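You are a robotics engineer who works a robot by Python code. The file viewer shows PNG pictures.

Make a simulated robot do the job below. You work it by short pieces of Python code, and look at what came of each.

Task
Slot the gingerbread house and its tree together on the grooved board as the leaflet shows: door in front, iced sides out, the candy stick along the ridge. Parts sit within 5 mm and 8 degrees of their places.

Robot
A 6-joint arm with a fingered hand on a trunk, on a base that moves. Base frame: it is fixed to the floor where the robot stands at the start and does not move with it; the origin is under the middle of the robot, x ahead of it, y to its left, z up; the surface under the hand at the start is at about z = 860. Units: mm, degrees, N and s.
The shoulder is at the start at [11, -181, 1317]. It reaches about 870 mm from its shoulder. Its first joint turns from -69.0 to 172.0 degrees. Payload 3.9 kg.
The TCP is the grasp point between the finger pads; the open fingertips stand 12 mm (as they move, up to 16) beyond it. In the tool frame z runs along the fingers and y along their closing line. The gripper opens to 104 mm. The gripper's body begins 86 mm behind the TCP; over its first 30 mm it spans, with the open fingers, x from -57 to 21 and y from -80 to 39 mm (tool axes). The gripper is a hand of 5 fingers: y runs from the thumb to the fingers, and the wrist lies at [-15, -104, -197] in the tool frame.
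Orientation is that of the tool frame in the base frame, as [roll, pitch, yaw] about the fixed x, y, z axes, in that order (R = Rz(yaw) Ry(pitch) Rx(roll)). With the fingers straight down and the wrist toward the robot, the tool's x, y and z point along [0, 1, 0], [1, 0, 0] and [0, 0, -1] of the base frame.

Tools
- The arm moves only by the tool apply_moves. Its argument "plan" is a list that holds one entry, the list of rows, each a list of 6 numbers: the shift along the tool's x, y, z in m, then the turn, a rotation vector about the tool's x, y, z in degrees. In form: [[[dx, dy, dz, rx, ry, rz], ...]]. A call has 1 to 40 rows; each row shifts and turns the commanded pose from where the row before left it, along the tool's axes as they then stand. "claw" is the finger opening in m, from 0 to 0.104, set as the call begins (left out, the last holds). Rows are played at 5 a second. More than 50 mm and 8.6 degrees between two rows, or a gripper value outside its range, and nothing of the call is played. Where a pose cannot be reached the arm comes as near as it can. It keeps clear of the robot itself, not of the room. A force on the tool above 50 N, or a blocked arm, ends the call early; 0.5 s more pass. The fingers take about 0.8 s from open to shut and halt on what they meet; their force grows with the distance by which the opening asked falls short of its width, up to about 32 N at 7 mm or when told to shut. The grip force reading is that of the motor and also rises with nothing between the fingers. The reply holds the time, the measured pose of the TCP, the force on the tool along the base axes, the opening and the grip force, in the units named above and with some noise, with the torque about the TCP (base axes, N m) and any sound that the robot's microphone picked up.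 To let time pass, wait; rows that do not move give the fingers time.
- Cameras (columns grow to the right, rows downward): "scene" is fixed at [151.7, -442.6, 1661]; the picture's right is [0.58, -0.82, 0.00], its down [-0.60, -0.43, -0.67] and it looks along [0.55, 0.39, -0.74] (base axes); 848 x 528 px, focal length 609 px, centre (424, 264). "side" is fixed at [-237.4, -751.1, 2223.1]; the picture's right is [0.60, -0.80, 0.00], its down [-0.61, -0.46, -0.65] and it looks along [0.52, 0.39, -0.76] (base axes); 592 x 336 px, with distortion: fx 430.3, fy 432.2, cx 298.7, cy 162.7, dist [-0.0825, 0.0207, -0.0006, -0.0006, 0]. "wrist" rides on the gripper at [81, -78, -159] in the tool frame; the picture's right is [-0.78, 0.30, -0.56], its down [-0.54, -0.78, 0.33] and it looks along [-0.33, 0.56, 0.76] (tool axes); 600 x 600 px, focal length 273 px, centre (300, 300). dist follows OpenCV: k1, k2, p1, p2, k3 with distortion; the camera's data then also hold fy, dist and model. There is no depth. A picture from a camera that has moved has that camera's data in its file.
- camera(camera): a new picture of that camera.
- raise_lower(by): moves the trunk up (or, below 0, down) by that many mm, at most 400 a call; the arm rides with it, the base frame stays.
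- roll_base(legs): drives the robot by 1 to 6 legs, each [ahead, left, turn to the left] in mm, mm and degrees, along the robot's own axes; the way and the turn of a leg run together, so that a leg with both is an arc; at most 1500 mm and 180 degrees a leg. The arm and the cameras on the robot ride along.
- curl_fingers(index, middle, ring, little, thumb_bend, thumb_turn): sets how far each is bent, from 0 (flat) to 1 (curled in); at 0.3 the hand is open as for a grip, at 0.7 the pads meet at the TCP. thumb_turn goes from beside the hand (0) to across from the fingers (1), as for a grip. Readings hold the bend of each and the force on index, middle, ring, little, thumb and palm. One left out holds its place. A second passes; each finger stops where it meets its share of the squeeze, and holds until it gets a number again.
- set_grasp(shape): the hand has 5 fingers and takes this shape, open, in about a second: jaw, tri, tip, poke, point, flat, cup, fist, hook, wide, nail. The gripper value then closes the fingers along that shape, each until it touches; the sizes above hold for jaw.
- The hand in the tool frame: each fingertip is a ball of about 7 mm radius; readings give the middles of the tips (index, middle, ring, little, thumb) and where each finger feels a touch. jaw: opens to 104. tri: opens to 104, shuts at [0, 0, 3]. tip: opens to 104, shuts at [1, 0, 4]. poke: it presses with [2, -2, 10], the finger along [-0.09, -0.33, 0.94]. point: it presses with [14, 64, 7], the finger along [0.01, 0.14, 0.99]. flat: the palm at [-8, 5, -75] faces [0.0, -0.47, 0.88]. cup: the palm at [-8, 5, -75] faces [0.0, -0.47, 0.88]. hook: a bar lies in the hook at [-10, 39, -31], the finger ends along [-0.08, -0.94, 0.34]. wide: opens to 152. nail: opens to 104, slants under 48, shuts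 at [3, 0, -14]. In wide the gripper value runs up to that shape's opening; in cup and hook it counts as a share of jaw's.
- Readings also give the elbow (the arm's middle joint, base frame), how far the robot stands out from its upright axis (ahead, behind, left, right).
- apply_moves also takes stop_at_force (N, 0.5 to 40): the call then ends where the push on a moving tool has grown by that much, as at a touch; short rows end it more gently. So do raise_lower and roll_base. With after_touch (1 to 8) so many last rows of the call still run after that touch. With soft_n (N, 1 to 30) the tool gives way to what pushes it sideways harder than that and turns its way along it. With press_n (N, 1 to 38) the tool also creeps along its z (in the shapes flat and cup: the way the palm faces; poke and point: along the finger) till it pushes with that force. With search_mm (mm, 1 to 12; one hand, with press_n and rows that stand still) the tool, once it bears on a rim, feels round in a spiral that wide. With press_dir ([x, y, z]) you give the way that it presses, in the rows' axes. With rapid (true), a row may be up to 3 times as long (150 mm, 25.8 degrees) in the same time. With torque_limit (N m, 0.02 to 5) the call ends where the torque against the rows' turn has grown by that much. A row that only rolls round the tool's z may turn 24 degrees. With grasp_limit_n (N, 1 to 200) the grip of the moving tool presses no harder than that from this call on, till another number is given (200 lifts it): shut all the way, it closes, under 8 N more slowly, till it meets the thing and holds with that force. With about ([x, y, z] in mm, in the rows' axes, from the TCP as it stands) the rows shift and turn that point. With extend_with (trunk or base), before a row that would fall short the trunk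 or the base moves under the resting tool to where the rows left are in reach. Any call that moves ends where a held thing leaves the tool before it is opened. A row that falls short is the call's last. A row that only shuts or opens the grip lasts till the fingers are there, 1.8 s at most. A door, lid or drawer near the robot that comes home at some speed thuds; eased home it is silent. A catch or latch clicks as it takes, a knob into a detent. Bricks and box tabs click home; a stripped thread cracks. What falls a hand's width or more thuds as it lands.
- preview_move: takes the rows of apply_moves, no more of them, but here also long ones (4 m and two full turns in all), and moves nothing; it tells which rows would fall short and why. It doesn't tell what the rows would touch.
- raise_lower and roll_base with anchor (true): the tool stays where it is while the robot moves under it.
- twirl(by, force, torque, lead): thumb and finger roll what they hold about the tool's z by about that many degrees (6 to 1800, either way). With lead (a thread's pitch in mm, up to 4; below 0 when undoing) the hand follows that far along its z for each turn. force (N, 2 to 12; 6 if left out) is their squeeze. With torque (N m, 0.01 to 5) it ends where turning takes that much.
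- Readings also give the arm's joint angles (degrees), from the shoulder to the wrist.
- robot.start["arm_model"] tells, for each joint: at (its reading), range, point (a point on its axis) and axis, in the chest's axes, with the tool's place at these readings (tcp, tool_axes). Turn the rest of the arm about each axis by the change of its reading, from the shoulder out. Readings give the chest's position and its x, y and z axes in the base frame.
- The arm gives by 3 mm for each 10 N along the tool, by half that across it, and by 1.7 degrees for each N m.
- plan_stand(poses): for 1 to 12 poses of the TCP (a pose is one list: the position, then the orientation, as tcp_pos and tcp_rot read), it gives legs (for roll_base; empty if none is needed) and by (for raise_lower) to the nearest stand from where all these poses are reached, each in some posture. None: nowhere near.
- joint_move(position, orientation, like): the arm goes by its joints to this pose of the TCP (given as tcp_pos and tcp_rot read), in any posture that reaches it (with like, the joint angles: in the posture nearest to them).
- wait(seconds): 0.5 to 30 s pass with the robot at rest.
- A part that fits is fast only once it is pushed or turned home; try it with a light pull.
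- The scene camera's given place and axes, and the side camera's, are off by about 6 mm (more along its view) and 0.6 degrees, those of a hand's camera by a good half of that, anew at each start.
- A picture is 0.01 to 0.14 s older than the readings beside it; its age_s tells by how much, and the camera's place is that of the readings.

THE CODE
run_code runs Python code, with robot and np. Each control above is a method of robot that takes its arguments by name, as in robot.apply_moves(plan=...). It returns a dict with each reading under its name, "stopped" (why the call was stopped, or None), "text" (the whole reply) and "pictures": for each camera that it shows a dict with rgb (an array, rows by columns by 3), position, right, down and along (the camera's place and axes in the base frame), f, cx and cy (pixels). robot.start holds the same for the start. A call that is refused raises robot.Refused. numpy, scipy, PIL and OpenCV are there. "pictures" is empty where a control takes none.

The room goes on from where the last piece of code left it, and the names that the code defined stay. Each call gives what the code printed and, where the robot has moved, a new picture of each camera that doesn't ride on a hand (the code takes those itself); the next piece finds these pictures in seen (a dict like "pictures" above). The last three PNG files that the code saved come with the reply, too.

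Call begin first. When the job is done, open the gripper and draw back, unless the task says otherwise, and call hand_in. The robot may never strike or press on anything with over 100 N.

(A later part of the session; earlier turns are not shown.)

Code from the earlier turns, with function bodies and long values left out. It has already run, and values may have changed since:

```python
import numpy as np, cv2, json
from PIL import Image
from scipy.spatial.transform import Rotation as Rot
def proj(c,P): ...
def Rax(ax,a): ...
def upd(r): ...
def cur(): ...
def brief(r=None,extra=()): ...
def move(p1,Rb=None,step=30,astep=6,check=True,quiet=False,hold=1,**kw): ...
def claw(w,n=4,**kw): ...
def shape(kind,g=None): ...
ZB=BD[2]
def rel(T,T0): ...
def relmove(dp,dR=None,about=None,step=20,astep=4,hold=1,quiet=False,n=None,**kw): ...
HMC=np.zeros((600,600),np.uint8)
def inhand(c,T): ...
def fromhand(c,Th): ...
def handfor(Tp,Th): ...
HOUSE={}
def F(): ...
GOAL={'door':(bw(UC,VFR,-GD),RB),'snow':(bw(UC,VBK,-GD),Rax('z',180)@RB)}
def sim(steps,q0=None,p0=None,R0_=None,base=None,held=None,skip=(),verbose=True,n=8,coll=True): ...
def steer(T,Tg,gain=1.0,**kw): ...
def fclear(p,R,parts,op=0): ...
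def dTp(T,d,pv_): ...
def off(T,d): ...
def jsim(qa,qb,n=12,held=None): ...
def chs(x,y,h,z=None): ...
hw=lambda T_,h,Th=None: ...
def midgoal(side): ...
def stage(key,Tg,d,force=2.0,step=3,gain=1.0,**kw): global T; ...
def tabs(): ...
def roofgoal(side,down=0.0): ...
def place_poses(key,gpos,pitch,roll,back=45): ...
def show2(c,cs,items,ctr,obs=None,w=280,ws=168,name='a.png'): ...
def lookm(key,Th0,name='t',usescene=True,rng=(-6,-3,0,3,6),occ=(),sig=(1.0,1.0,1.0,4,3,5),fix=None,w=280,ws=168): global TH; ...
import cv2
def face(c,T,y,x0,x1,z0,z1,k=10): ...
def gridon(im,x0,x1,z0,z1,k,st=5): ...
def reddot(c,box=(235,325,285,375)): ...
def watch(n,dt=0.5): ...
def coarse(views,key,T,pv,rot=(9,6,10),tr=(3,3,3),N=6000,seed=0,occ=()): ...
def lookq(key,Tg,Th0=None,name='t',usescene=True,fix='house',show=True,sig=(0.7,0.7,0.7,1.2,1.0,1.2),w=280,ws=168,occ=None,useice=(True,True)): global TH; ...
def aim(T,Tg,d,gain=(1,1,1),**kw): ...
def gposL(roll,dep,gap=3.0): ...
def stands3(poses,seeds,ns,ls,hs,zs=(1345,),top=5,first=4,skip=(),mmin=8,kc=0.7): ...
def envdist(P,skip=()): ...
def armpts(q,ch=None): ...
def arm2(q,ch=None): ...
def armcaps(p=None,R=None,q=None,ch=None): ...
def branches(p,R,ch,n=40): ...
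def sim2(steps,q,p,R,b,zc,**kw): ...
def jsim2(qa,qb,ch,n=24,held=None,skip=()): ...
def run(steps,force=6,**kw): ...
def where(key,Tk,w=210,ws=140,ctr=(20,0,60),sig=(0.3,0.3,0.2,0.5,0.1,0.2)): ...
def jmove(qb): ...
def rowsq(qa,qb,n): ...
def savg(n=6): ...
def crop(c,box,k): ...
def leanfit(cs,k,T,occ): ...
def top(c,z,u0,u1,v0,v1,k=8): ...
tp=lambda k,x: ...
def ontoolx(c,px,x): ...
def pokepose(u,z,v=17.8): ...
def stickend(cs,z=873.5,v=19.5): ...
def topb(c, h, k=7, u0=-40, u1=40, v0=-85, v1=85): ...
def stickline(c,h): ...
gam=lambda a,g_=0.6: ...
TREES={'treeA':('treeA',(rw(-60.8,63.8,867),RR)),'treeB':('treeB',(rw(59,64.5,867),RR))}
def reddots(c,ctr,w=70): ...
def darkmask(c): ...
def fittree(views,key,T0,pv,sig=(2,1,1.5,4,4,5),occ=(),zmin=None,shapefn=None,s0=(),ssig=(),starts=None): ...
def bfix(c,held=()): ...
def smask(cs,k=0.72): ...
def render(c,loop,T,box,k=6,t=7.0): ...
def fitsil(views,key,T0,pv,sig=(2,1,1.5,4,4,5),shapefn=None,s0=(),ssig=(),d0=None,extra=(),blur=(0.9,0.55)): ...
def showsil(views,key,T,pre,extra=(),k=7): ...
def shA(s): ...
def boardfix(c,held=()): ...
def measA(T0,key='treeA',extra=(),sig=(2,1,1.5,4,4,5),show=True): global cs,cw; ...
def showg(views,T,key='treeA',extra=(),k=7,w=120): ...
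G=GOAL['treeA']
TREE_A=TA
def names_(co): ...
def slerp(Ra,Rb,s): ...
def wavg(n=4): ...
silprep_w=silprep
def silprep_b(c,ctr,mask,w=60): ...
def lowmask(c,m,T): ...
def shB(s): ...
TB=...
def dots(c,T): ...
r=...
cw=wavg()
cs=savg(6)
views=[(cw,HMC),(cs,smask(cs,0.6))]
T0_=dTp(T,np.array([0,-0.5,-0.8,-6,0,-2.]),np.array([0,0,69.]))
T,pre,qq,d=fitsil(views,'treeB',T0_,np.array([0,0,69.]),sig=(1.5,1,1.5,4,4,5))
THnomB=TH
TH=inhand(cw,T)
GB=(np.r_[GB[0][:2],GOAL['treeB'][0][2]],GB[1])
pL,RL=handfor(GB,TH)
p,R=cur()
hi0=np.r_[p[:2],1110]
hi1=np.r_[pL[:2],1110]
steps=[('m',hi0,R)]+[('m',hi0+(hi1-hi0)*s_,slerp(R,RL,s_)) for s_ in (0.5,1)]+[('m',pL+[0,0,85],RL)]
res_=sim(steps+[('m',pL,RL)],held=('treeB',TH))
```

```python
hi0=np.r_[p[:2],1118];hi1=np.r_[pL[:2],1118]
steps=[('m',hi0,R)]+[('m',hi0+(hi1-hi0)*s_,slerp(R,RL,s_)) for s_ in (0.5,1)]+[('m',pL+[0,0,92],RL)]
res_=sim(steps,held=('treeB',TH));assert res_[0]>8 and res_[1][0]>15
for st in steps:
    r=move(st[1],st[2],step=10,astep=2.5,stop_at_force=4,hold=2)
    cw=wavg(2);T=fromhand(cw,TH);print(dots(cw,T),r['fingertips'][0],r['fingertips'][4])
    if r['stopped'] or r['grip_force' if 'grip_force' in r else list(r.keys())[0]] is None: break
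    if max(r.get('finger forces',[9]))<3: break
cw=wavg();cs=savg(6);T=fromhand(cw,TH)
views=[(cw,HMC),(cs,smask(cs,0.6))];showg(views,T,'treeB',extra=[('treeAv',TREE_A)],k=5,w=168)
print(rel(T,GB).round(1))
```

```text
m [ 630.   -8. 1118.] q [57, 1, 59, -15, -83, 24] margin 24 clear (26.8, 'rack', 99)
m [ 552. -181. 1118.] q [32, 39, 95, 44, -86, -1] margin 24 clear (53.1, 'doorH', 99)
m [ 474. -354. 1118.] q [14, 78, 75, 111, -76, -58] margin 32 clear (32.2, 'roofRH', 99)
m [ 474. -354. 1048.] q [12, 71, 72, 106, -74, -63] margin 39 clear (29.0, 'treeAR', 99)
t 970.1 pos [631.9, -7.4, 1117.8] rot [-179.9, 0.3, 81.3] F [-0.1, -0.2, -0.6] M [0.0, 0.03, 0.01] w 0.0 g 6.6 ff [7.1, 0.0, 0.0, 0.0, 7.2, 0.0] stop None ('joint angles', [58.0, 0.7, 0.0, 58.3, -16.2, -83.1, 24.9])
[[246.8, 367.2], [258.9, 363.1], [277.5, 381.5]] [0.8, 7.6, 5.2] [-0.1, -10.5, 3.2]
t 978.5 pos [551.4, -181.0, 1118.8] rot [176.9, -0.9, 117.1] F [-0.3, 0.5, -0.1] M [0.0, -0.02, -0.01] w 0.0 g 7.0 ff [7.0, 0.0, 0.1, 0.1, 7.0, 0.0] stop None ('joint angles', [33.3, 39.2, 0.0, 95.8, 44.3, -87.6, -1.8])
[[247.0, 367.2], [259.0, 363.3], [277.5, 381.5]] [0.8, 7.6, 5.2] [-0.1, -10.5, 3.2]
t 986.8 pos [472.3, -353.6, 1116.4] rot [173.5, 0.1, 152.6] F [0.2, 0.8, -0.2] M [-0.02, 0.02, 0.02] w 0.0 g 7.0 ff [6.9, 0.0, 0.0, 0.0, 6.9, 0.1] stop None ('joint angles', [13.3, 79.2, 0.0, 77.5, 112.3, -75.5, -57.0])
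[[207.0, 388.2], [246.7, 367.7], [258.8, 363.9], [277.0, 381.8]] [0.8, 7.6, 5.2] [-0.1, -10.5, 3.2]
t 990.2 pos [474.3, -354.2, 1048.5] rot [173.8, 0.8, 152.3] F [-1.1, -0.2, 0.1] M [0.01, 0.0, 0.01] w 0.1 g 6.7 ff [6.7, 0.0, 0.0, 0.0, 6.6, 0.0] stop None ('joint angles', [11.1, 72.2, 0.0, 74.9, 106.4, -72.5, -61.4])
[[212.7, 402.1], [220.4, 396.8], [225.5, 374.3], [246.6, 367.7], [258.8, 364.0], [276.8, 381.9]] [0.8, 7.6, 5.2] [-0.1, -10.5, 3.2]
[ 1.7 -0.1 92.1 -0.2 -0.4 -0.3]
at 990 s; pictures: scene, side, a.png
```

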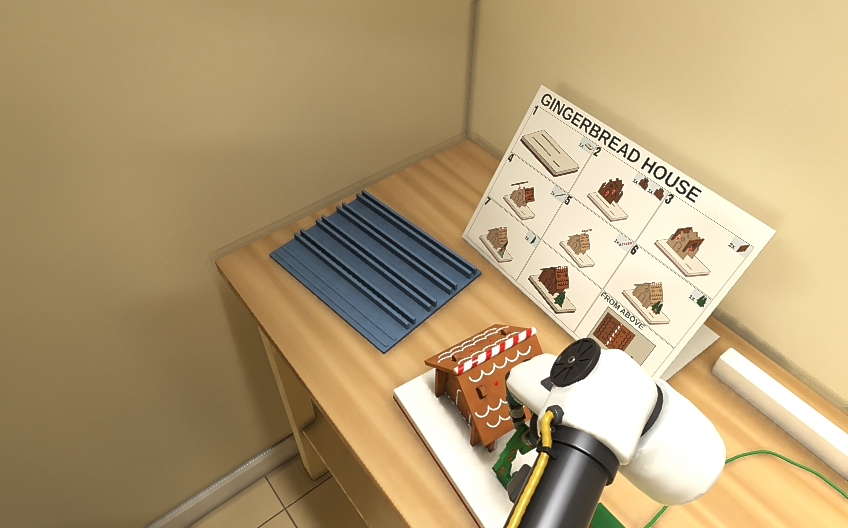

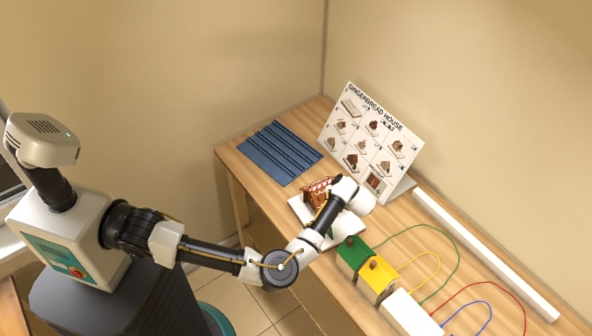

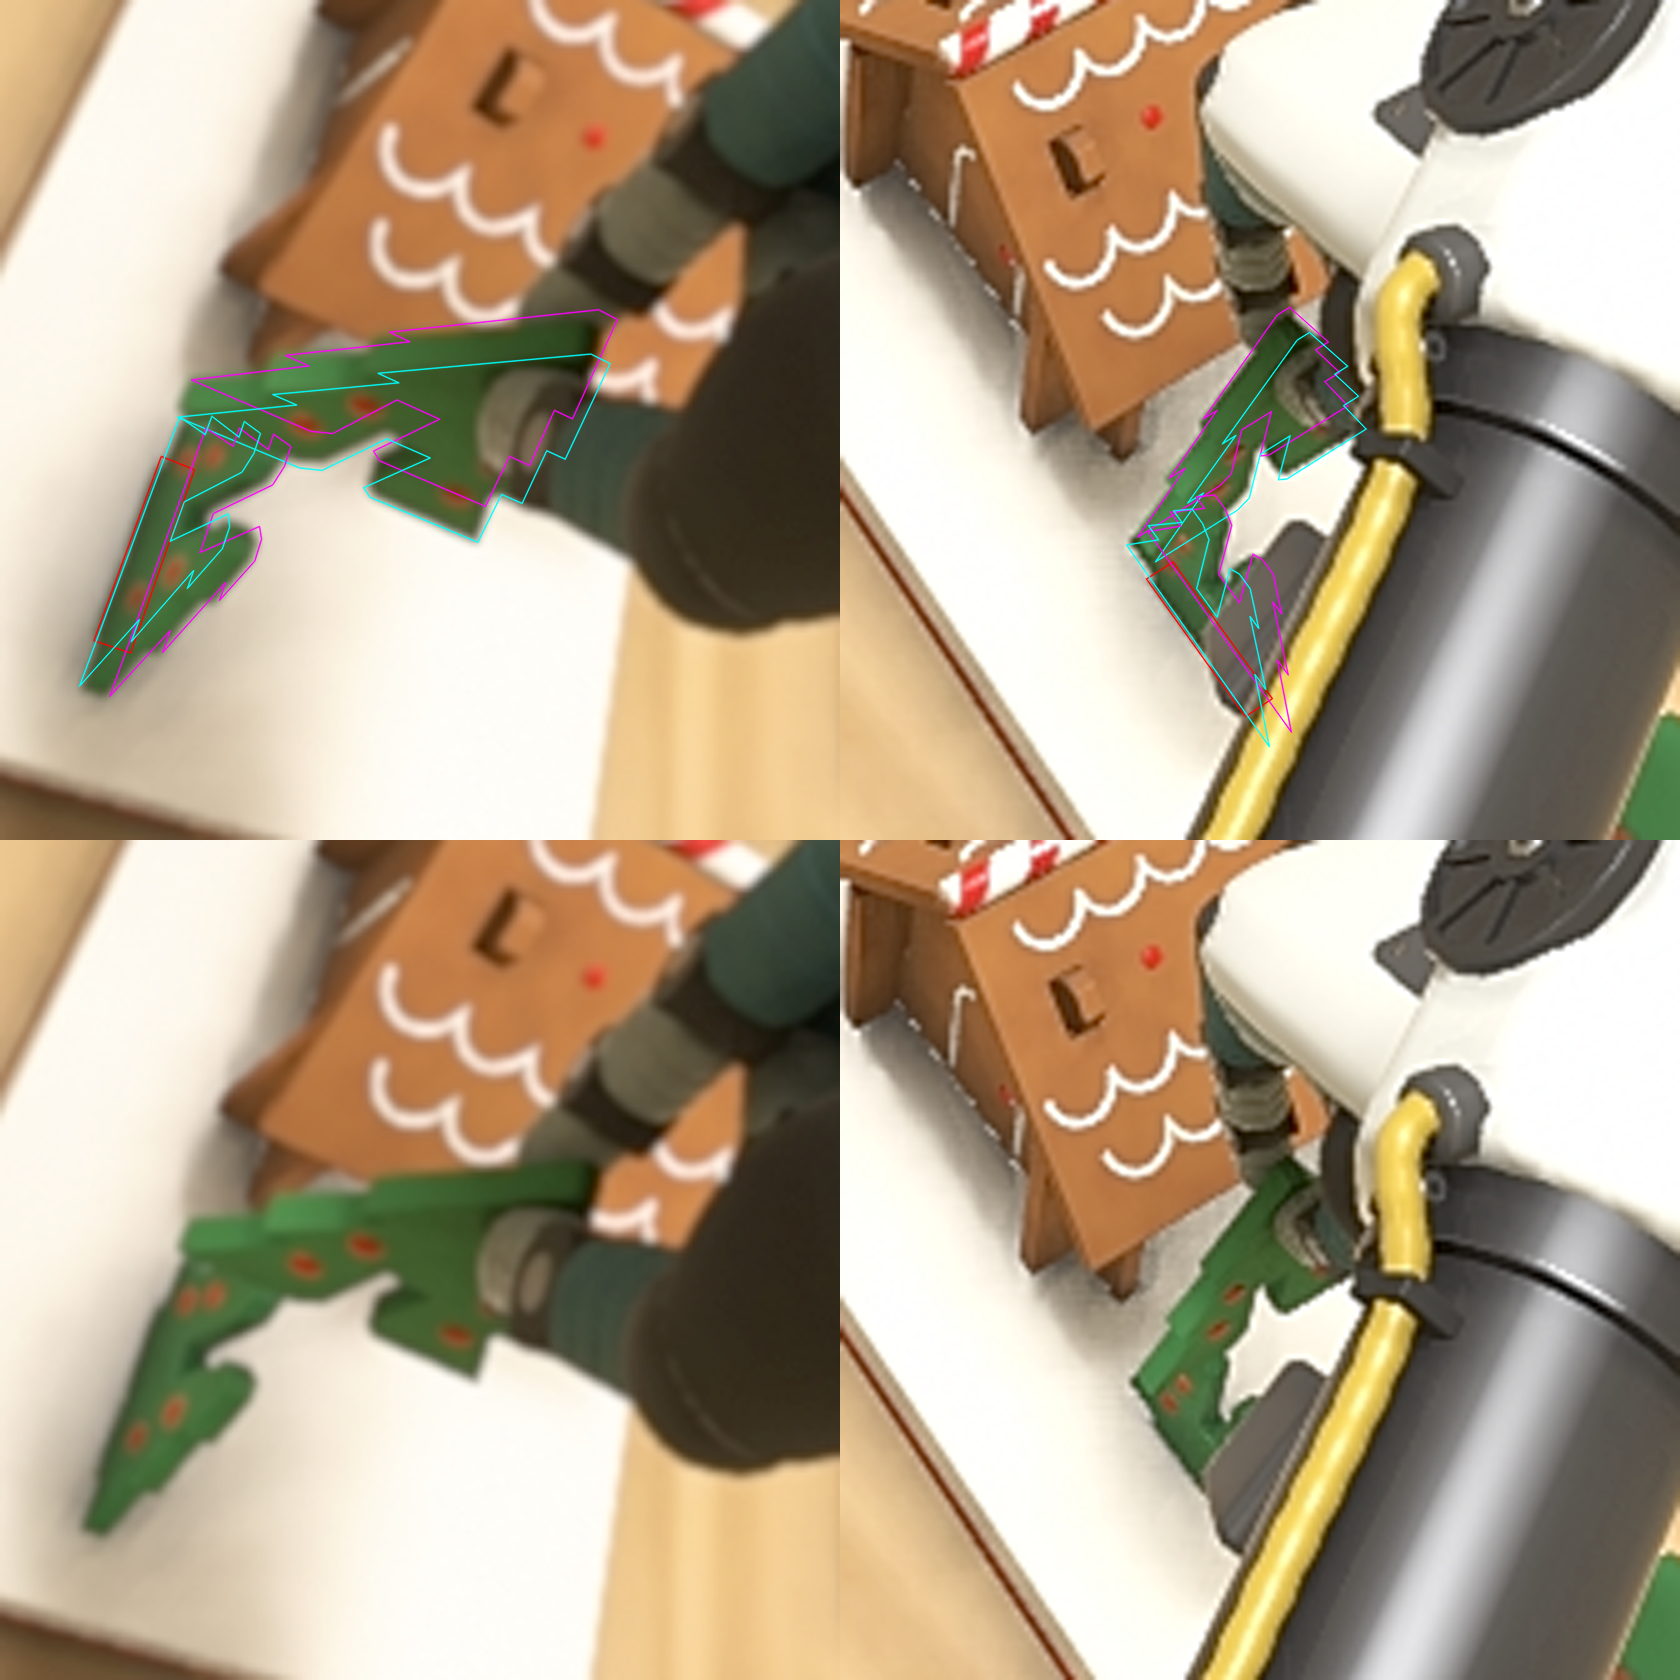

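```python
def fitAB(T0,TA0,sigB=(1.2,0.6,1.0,2.5,2.5,3),sigA=(0.7,0.5,0.5,1.5,0.5,0.7),kA=True):
    global cw,cs,views
    c=wavg(4);cw,dd=boardfix(c,[('treeAv',TA0),('treeB',T0)]);cs=savg(8);views=[(cw,HMC),(cs,smask(cs,0.55))]
    T0=fromhand(cw,TH) if T0 is not None else T0
    TAn=TA0;dB=None
    for it in range(2):
        Tn,pre,qq,dB=fitsil(views,'treeB',T0,np.array([0,0,69.]),sig=sigB,extra=[('treeAv',TAn)],d0=dB)
        if kA and it==0: TAn,preA,qA,dA=fitsil(views,'treeAv',TA0,np.array([0,0,10.]),sig=sigA,extra=[('treeB',Tn)]);print('A',qA,dA.round(2))
    print('boardfix',np.round(dd,2),'B',qq,dB.round(2))
    return Tn,TAn,pre
def goalB(TAx):
    # B on A's slot line, bottom on the board
    ax=TAx[1][:,2];o=TAx[0]+ax*(ZB-TAx[0][2])/ax[2] if False else TAx[0]+TAx[1]@[0,0,13.5]
    return (o,TAx[1]@Rax('z',90))
T,TAn,pre=fitAB(T,TREE_A)
print('B rel goal',rel(T,goalB(TAn)).round(2),'A rel',rel(TAn,G).round(2));print('TH',inhand(cw,T)[0].round(2),rel(inhand(cw,T),THnomB).round(1))
Th=inhand(cw,T);print('pinch in part',((np.array([0.5,-0.3,3.8])-Th[0])@Th[1]).round(1))
showsil(views,'treeB',T,pre,[('treeAv',TAn)])
```

```text
A ([873, 335], [0.112, 0.137], 5) [ 0.14 -0.27 -0.07  0.03  1.08  0.41]
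boardfix [ 0.25  0.25 -0.03 -0.04  0.03 -0.03] B ([799, 335], [0.118, 0.133], 5) [-0.27 -0.63  0.29  1.02  0.17 -0.93]
B rel goal [ 1.91  1.95 92.4  -0.16 -0.34 -1.17] A rel [ 0.07 -1.1   1.61 -0.06  0.98 -0.07]
TH [ 0.28 -5.94 72.2 ] [ 0.5 -7.2  0.6 -6.1  0.9  4. ]
pinch in part [-1.  -0.6 68.6]
at 990 s; pictures: a.png
```

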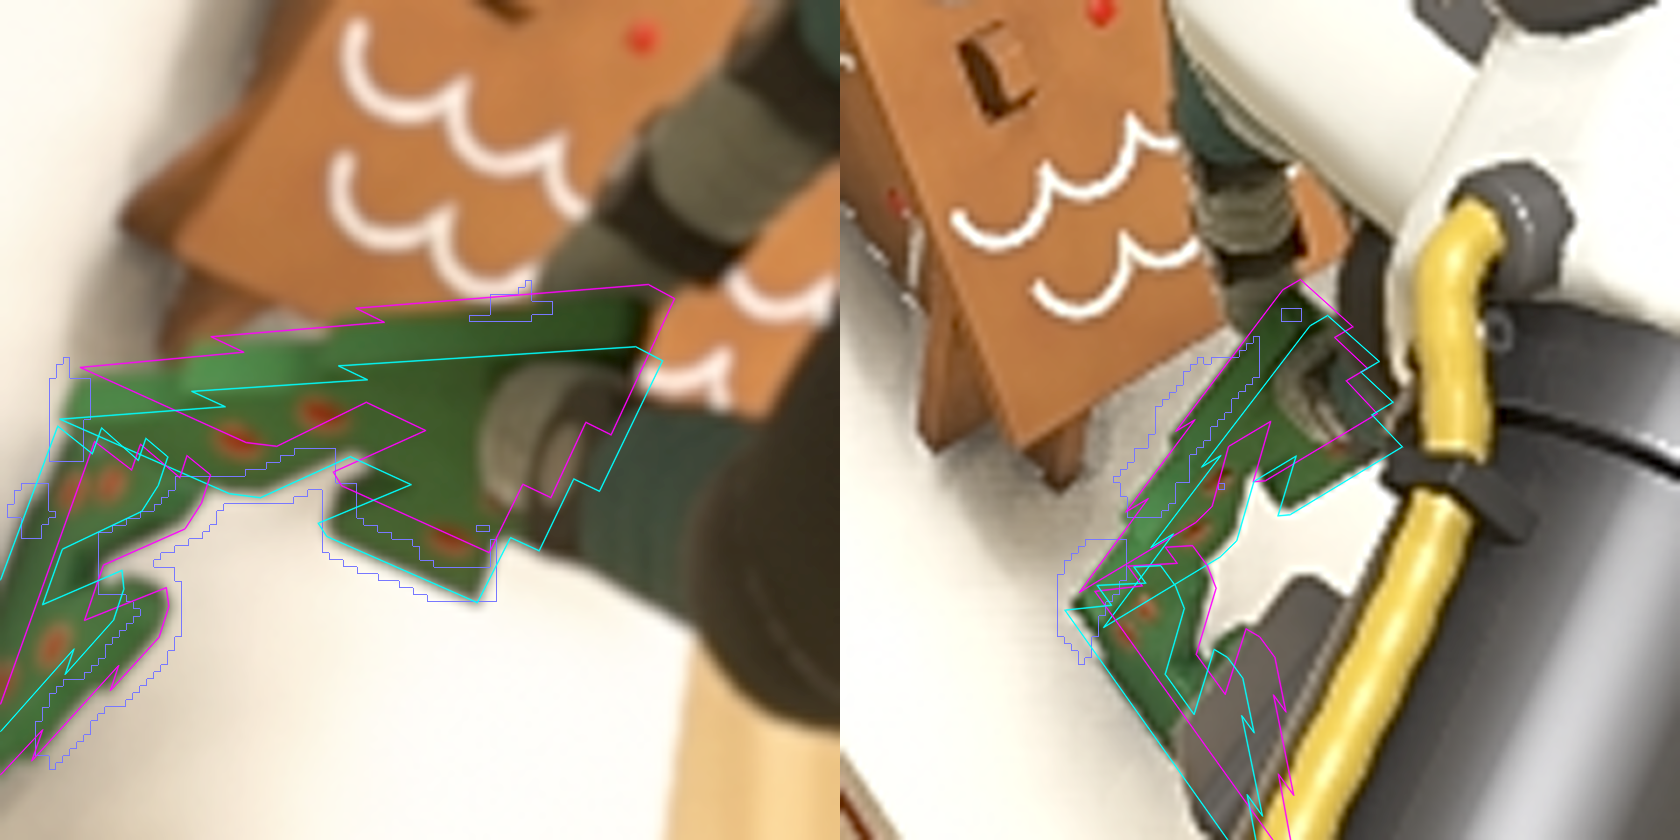

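```python
TH=inhand(cw,T)
TAu=(0.5*(TAn[0]+TREE_A[0]),slerp(TAn[1],TREE_A[1],0.4))
GBx=goalB(TAu);print(rel(GBx,GOAL['treeB']).round(2))
r=steer(T,off(GBx,[0,0,66]),step=5,astep=2,hold=3,stop_at_force=2.8);brief(r)
T=off(GBx,[0,0,66])
T,TAn,pre=fitAB(T,TAu)
print('B rel goal',rel(T,goalB(TAn)).round(2),rel(T,GBx).round(2),'A rel',rel(TAn,G).round(2));print('TH',inhand(cw,T)[0].round(2),rel(inhand(cw,T),THnomB).round(1))
def showc(T,TAx,k=7,w=120):
    ctr=(0.5*(T[0]+T[1]@[0,0,30]+TAx[0]+TAx[1]@[0,0,45]));ims=[]
    for (c,m) in views:
        uv=proj(c,ctr)[0];x0=int(np.clip(uv[0]-w/2,0,c['rgb'].shape[1]-w));y0=int(np.clip(uv[1]-w/2,0,c['rgb'].shape[0]-w));box=(x0,y0,x0+w,y0+w)
        a=gam(crop(c,box,k),0.7);raw=a.copy()
        for k2,T2 in [('treeB',T),('treeAv',TAx)]:
            lp=shape(k2)[0]
            for y,col in ((3.5,(255,0,255)),(-3.5,(0,255,255))):
                P=(proj(c,T2[0]+np.c_[lp[:,0],0*lp[:,0]+y,lp[:,1]]@T2[1].T)-[box[0]-.5,box[1]-.5])*k;cv2.polylines(a,[np.round(P*16).astype(np.int32)],True,col,1,cv2.LINE_AA,4)
        ims.append(np.vstack([a,raw]))
    Image.fromarray(np.hstack(ims)).save('a.png')
showc(T,TAn)
```

```text
[-0.95 -0.22  0.15  0.55  0.08 -0.23]
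t 992.2 pos [473.0, -354.7, 1021.6] rot [174.2, 0.4, 153.3] F [0.1, -1.1, -0.2] M [0.0, -0.03, 0.0] w 0.1 g 6.5 ff [6.8, 0.1, 0.0, 0.1, 6.7, 0.0] stop None
A ([838, 412], [0.143, 0.141], 2) [-0.7  -0.41  0.78 -0.34  1.04 -0.41]
boardfix [-0.17  0.37  0.02 -0.05 -0.03 -0.02] B ([838, 412], [0.143, 0.141], 5) [-0.68 -0.24 -0.45  0.14 -1.3   0.08]
B rel goal [ 0.02  0.15 64.95 -0.96 -1.48  0.52] [ 0.01 -0.39 65.72  0.07 -1.14  0.1 ] A rel [-0.78 -1.44  2.44 -0.41  1.58 -0.64]
TH [-0.6  -5.99 72.63] [ 1.4 -7.2  0.2 -5.9 -0.4  4.1]
at 992 s; pictures: scene, side, a.png
```

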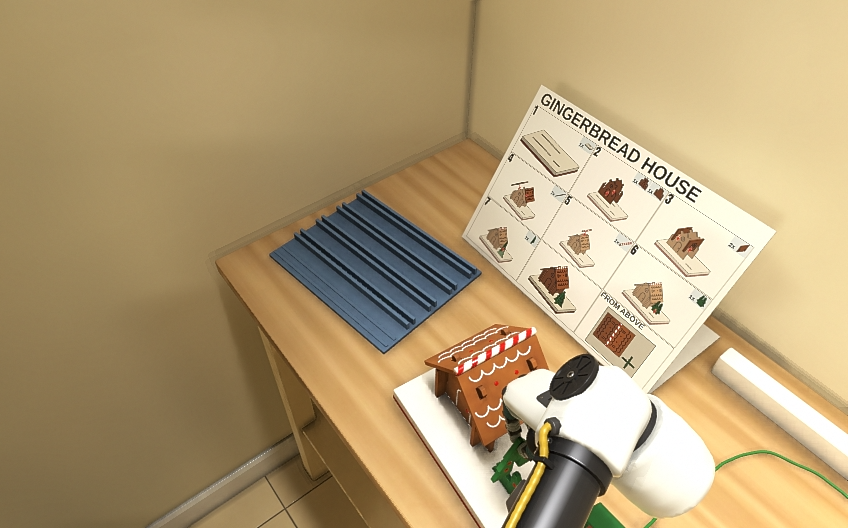

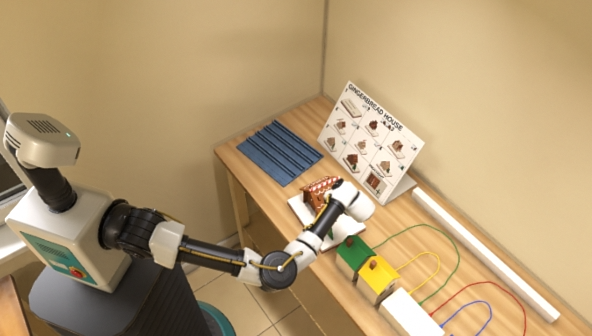

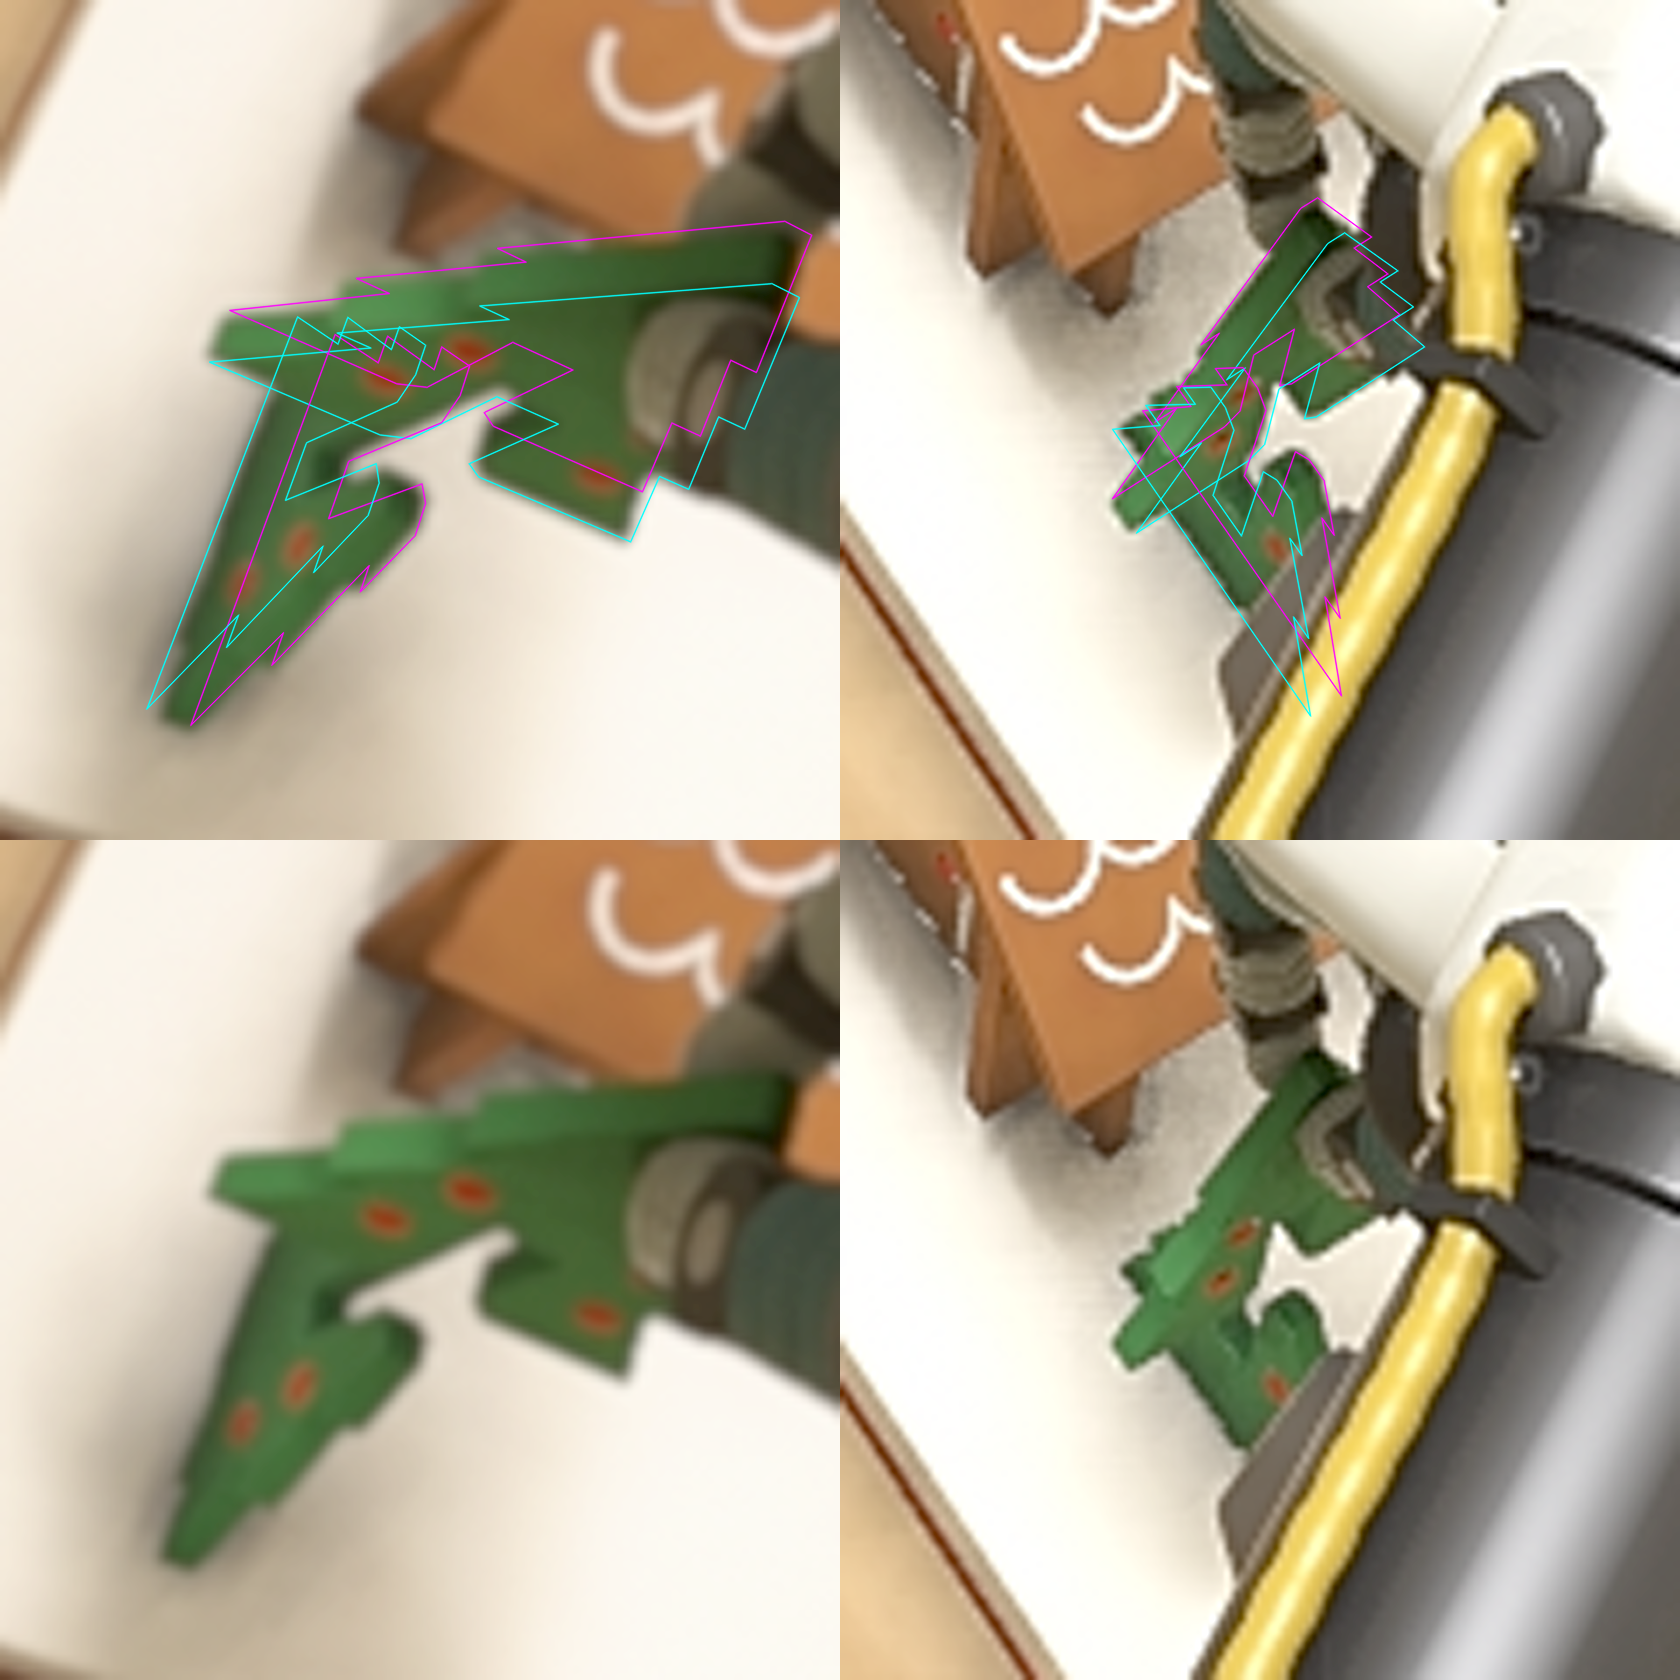

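```python
TH=inhand(cw,T)
def bdots(c):
    D=np.array(reddots(c,np.array([260.,368.])));out=[]
    for q in ([246.7,367.7],[258.8,364.0],[276.9,381.9]):
        if len(D):
            j=np.linalg.norm(D-q,axis=1).argmin();out.append((D[j]-q).round(1).tolist())
    return out
def down(total,st=3,fmax=1.2,dmax=1.5):
    f0=F();n=int(round(total/st));c0=np.array(bdots(wavg(2)))
    for i in range(n):
        r=relmove(-GBx[1][:,2]*st,step=1,hold=3,stop_at_force=2.7,quiet=True);fm=np.array(r['mean force']) if 'mean force' in r else F()
        c=wavg(2);dd=np.array(bdots(c));Tn=fromhand(c,TH)
        print(rel(Tn,GBx)[:3].round(1),(fm-f0).round(1),dd.tolist(),r['stopped'])
        if r['stopped'] or abs(fm-f0).max()>fmax or (dd.shape==c0.shape and np.median(np.abs(dd-c0).max(1))>dmax): break
down(18)
T=fromhand(wavg(2),TH);T,TAn,pre=fitAB(T,TAu)
print('B rel goal',rel(T,goalB(TAn)).round(2),rel(T,GBx).round(2),'A rel',rel(TAn,G).round(2))
showc(T,TAn)
```

```text
[-1.3  0.2 63.5] [-0.1  0.3  0.3] [[-0.7, -0.5], [-0.8, -0.5], [-0.4, -0.4]] None
[-0.6  0.3 61. ] [-0.1  0.2  0.4] [[-0.5, -0.5], [-0.7, -0.4], [-0.4, -0.4]] None
[ 0.4 -0.1 56.5] [0.2 0.3 0.5] [[-0.7, -0.5], [-0.7, -0.4], [-0.4, -0.4]] None
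[ 0.2 -0.5 54.8] [-0.2  0.4  1. ] [[-0.7, -0.5], [-0.8, -0.5], [-0.4, -0.4]] None
[ 0.6  0.1 51.2] [0.3 0.5 0.8] [[-0.4, -0.3], [-0.7, -0.3], [-0.4, -0.4]] None
[-0.6 -0.4 49.4] [-0.1  0.7  0.5] [[-0.4, -0.4], [-0.6, -0.3], [-0.4, -0.4]] None
A ([807, 416], [0.153, 0.136], 3) [-1.01  0.33 -0.08  1.91  1.   -0.76]
boardfix [ 0.12  0.49 -0.02 -0.08  0.01 -0.04] B ([807, 416], [0.153, 0.136], 5) [-0.57 -0.31 -1.    0.7  -0.32 -0.2 ]
B rel goal [ 1.17 -0.63 48.38 -0.19  0.38  0.61] [-0.25 -0.52 48.29  0.8  -1.53 -0.15] A rel [-1.09 -0.31  1.59  1.83  1.54 -1.  ]
at 1002 s; pictures: scene, side, a.png
```

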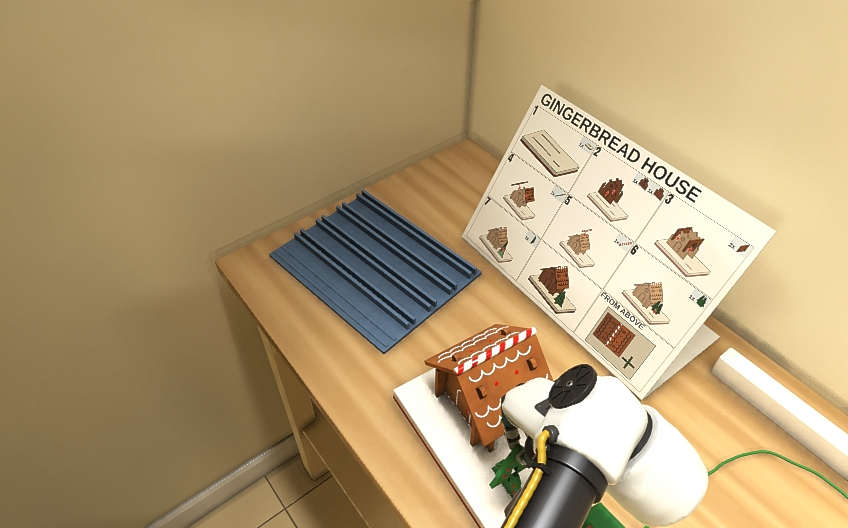

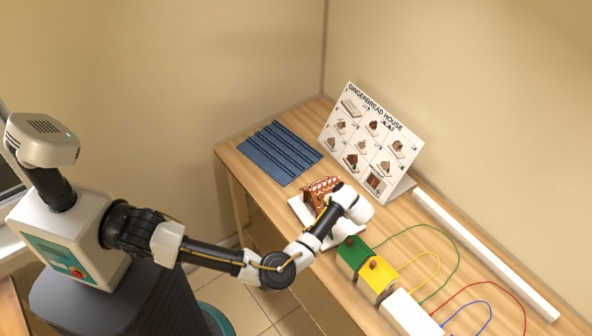

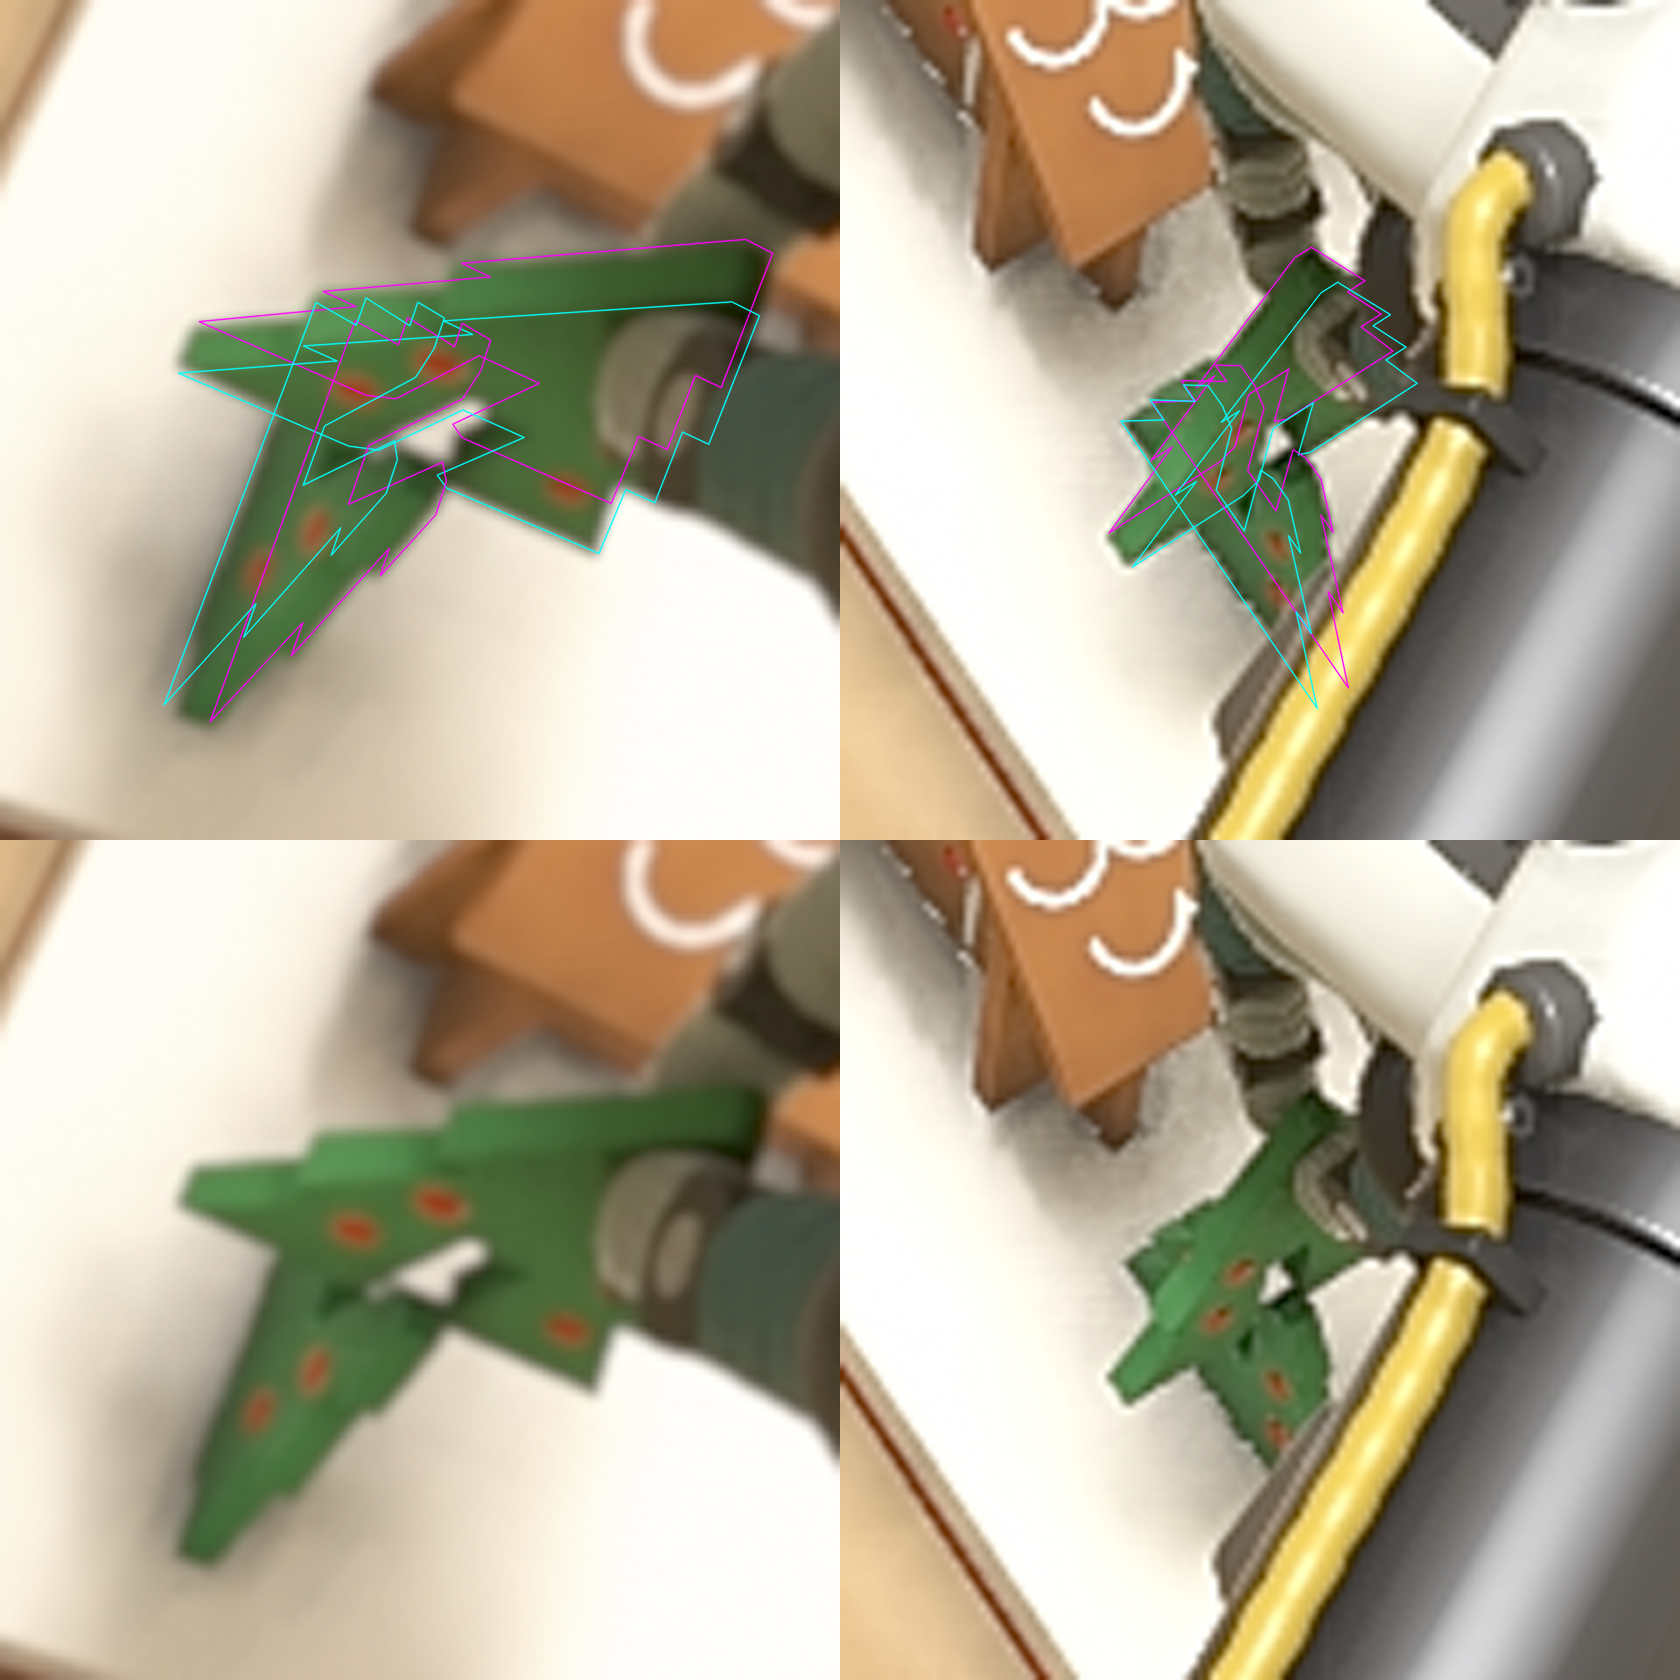

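```python
down(30,st=2.5,fmax=1.3)
T=fromhand(wavg(2),TH);T,TAn,pre=fitAB(T,TAu)
print('B rel goal',rel(T,goalB(TAn)).round(2),rel(T,GBx).round(2),'A rel',rel(TAn,G).round(2))
showc(T,TAn)
```

```text
[-1.3  0.1 46.7] [-0.6  0.  -0.4] [[-0.4, -0.4], [-0.7, -0.4], [-0.4, -0.4]] None
[-0.1 -1.3 43.8] [-0.1  0.3 -0.2] [[-0.4, -0.4], [-0.7, -0.4], [-0.4, -0.4]] None
[ 0.1  0.5 42.4] [-0.6  0.1 -0.3] [[-0.4, -0.4], [-0.7, -0.4], [-0.4, -0.4]] None
[ 0.6 -1.  40. ] [-0.2  0.1 -0. ] [[-0.4, -0.4], [-0.7, -0.3], [-0.4, -0.4]] None
[ 1.7 -0.2 38.4] [-0.9  0.2 -0. ] [[-1.0, 0.0], [-0.7, -0.4], [-0.5, -0.8]] None
[-0.4 -1.3 35.4] [-0.7  0.3 -0.1] [[-0.9, 0.2], [-0.7, -0.4], [-0.5, -0.6]] None
[ 0.6 -0.6 31.6] [-0.5  0.1 -0.2] [[-1.2, -0.1], [-0.9, -0.6], [-1.1, -0.6]] None
[ 0.2 -1.  30.5] [ 0.  -0.2 -0.6] [[-1.0, 0.1], [-0.7, -0.3], [-0.5, -0.5]] None
[-0.1 -0.9 28.8] [-0.1  0.2 -0.4] [[-0.2, -3.1], [-0.5, -3.0], [-1.1, -0.4]] None
A ([521, 397], [0.101, 0.106], 3) [-0.65  2.14  0.    5.28  0.11  1.56]
boardfix [-0.31  0.51  0.07 -0.07 -0.04 -0.02] B ([521, 397], [0.107, 0.107], 5) [-0.27  0.85 -3.4   1.5  -0.49 -5.6 ]
B rel goal [ 0.9   0.39 24.9   1.32  3.65 -7.17] [ 0.41  0.98 24.87  1.7  -1.59 -5.54] A rel [-0.58  2.09  1.7   5.21  0.65  1.3 ]
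at 1015 s; pictures: scene, side, a.png
```

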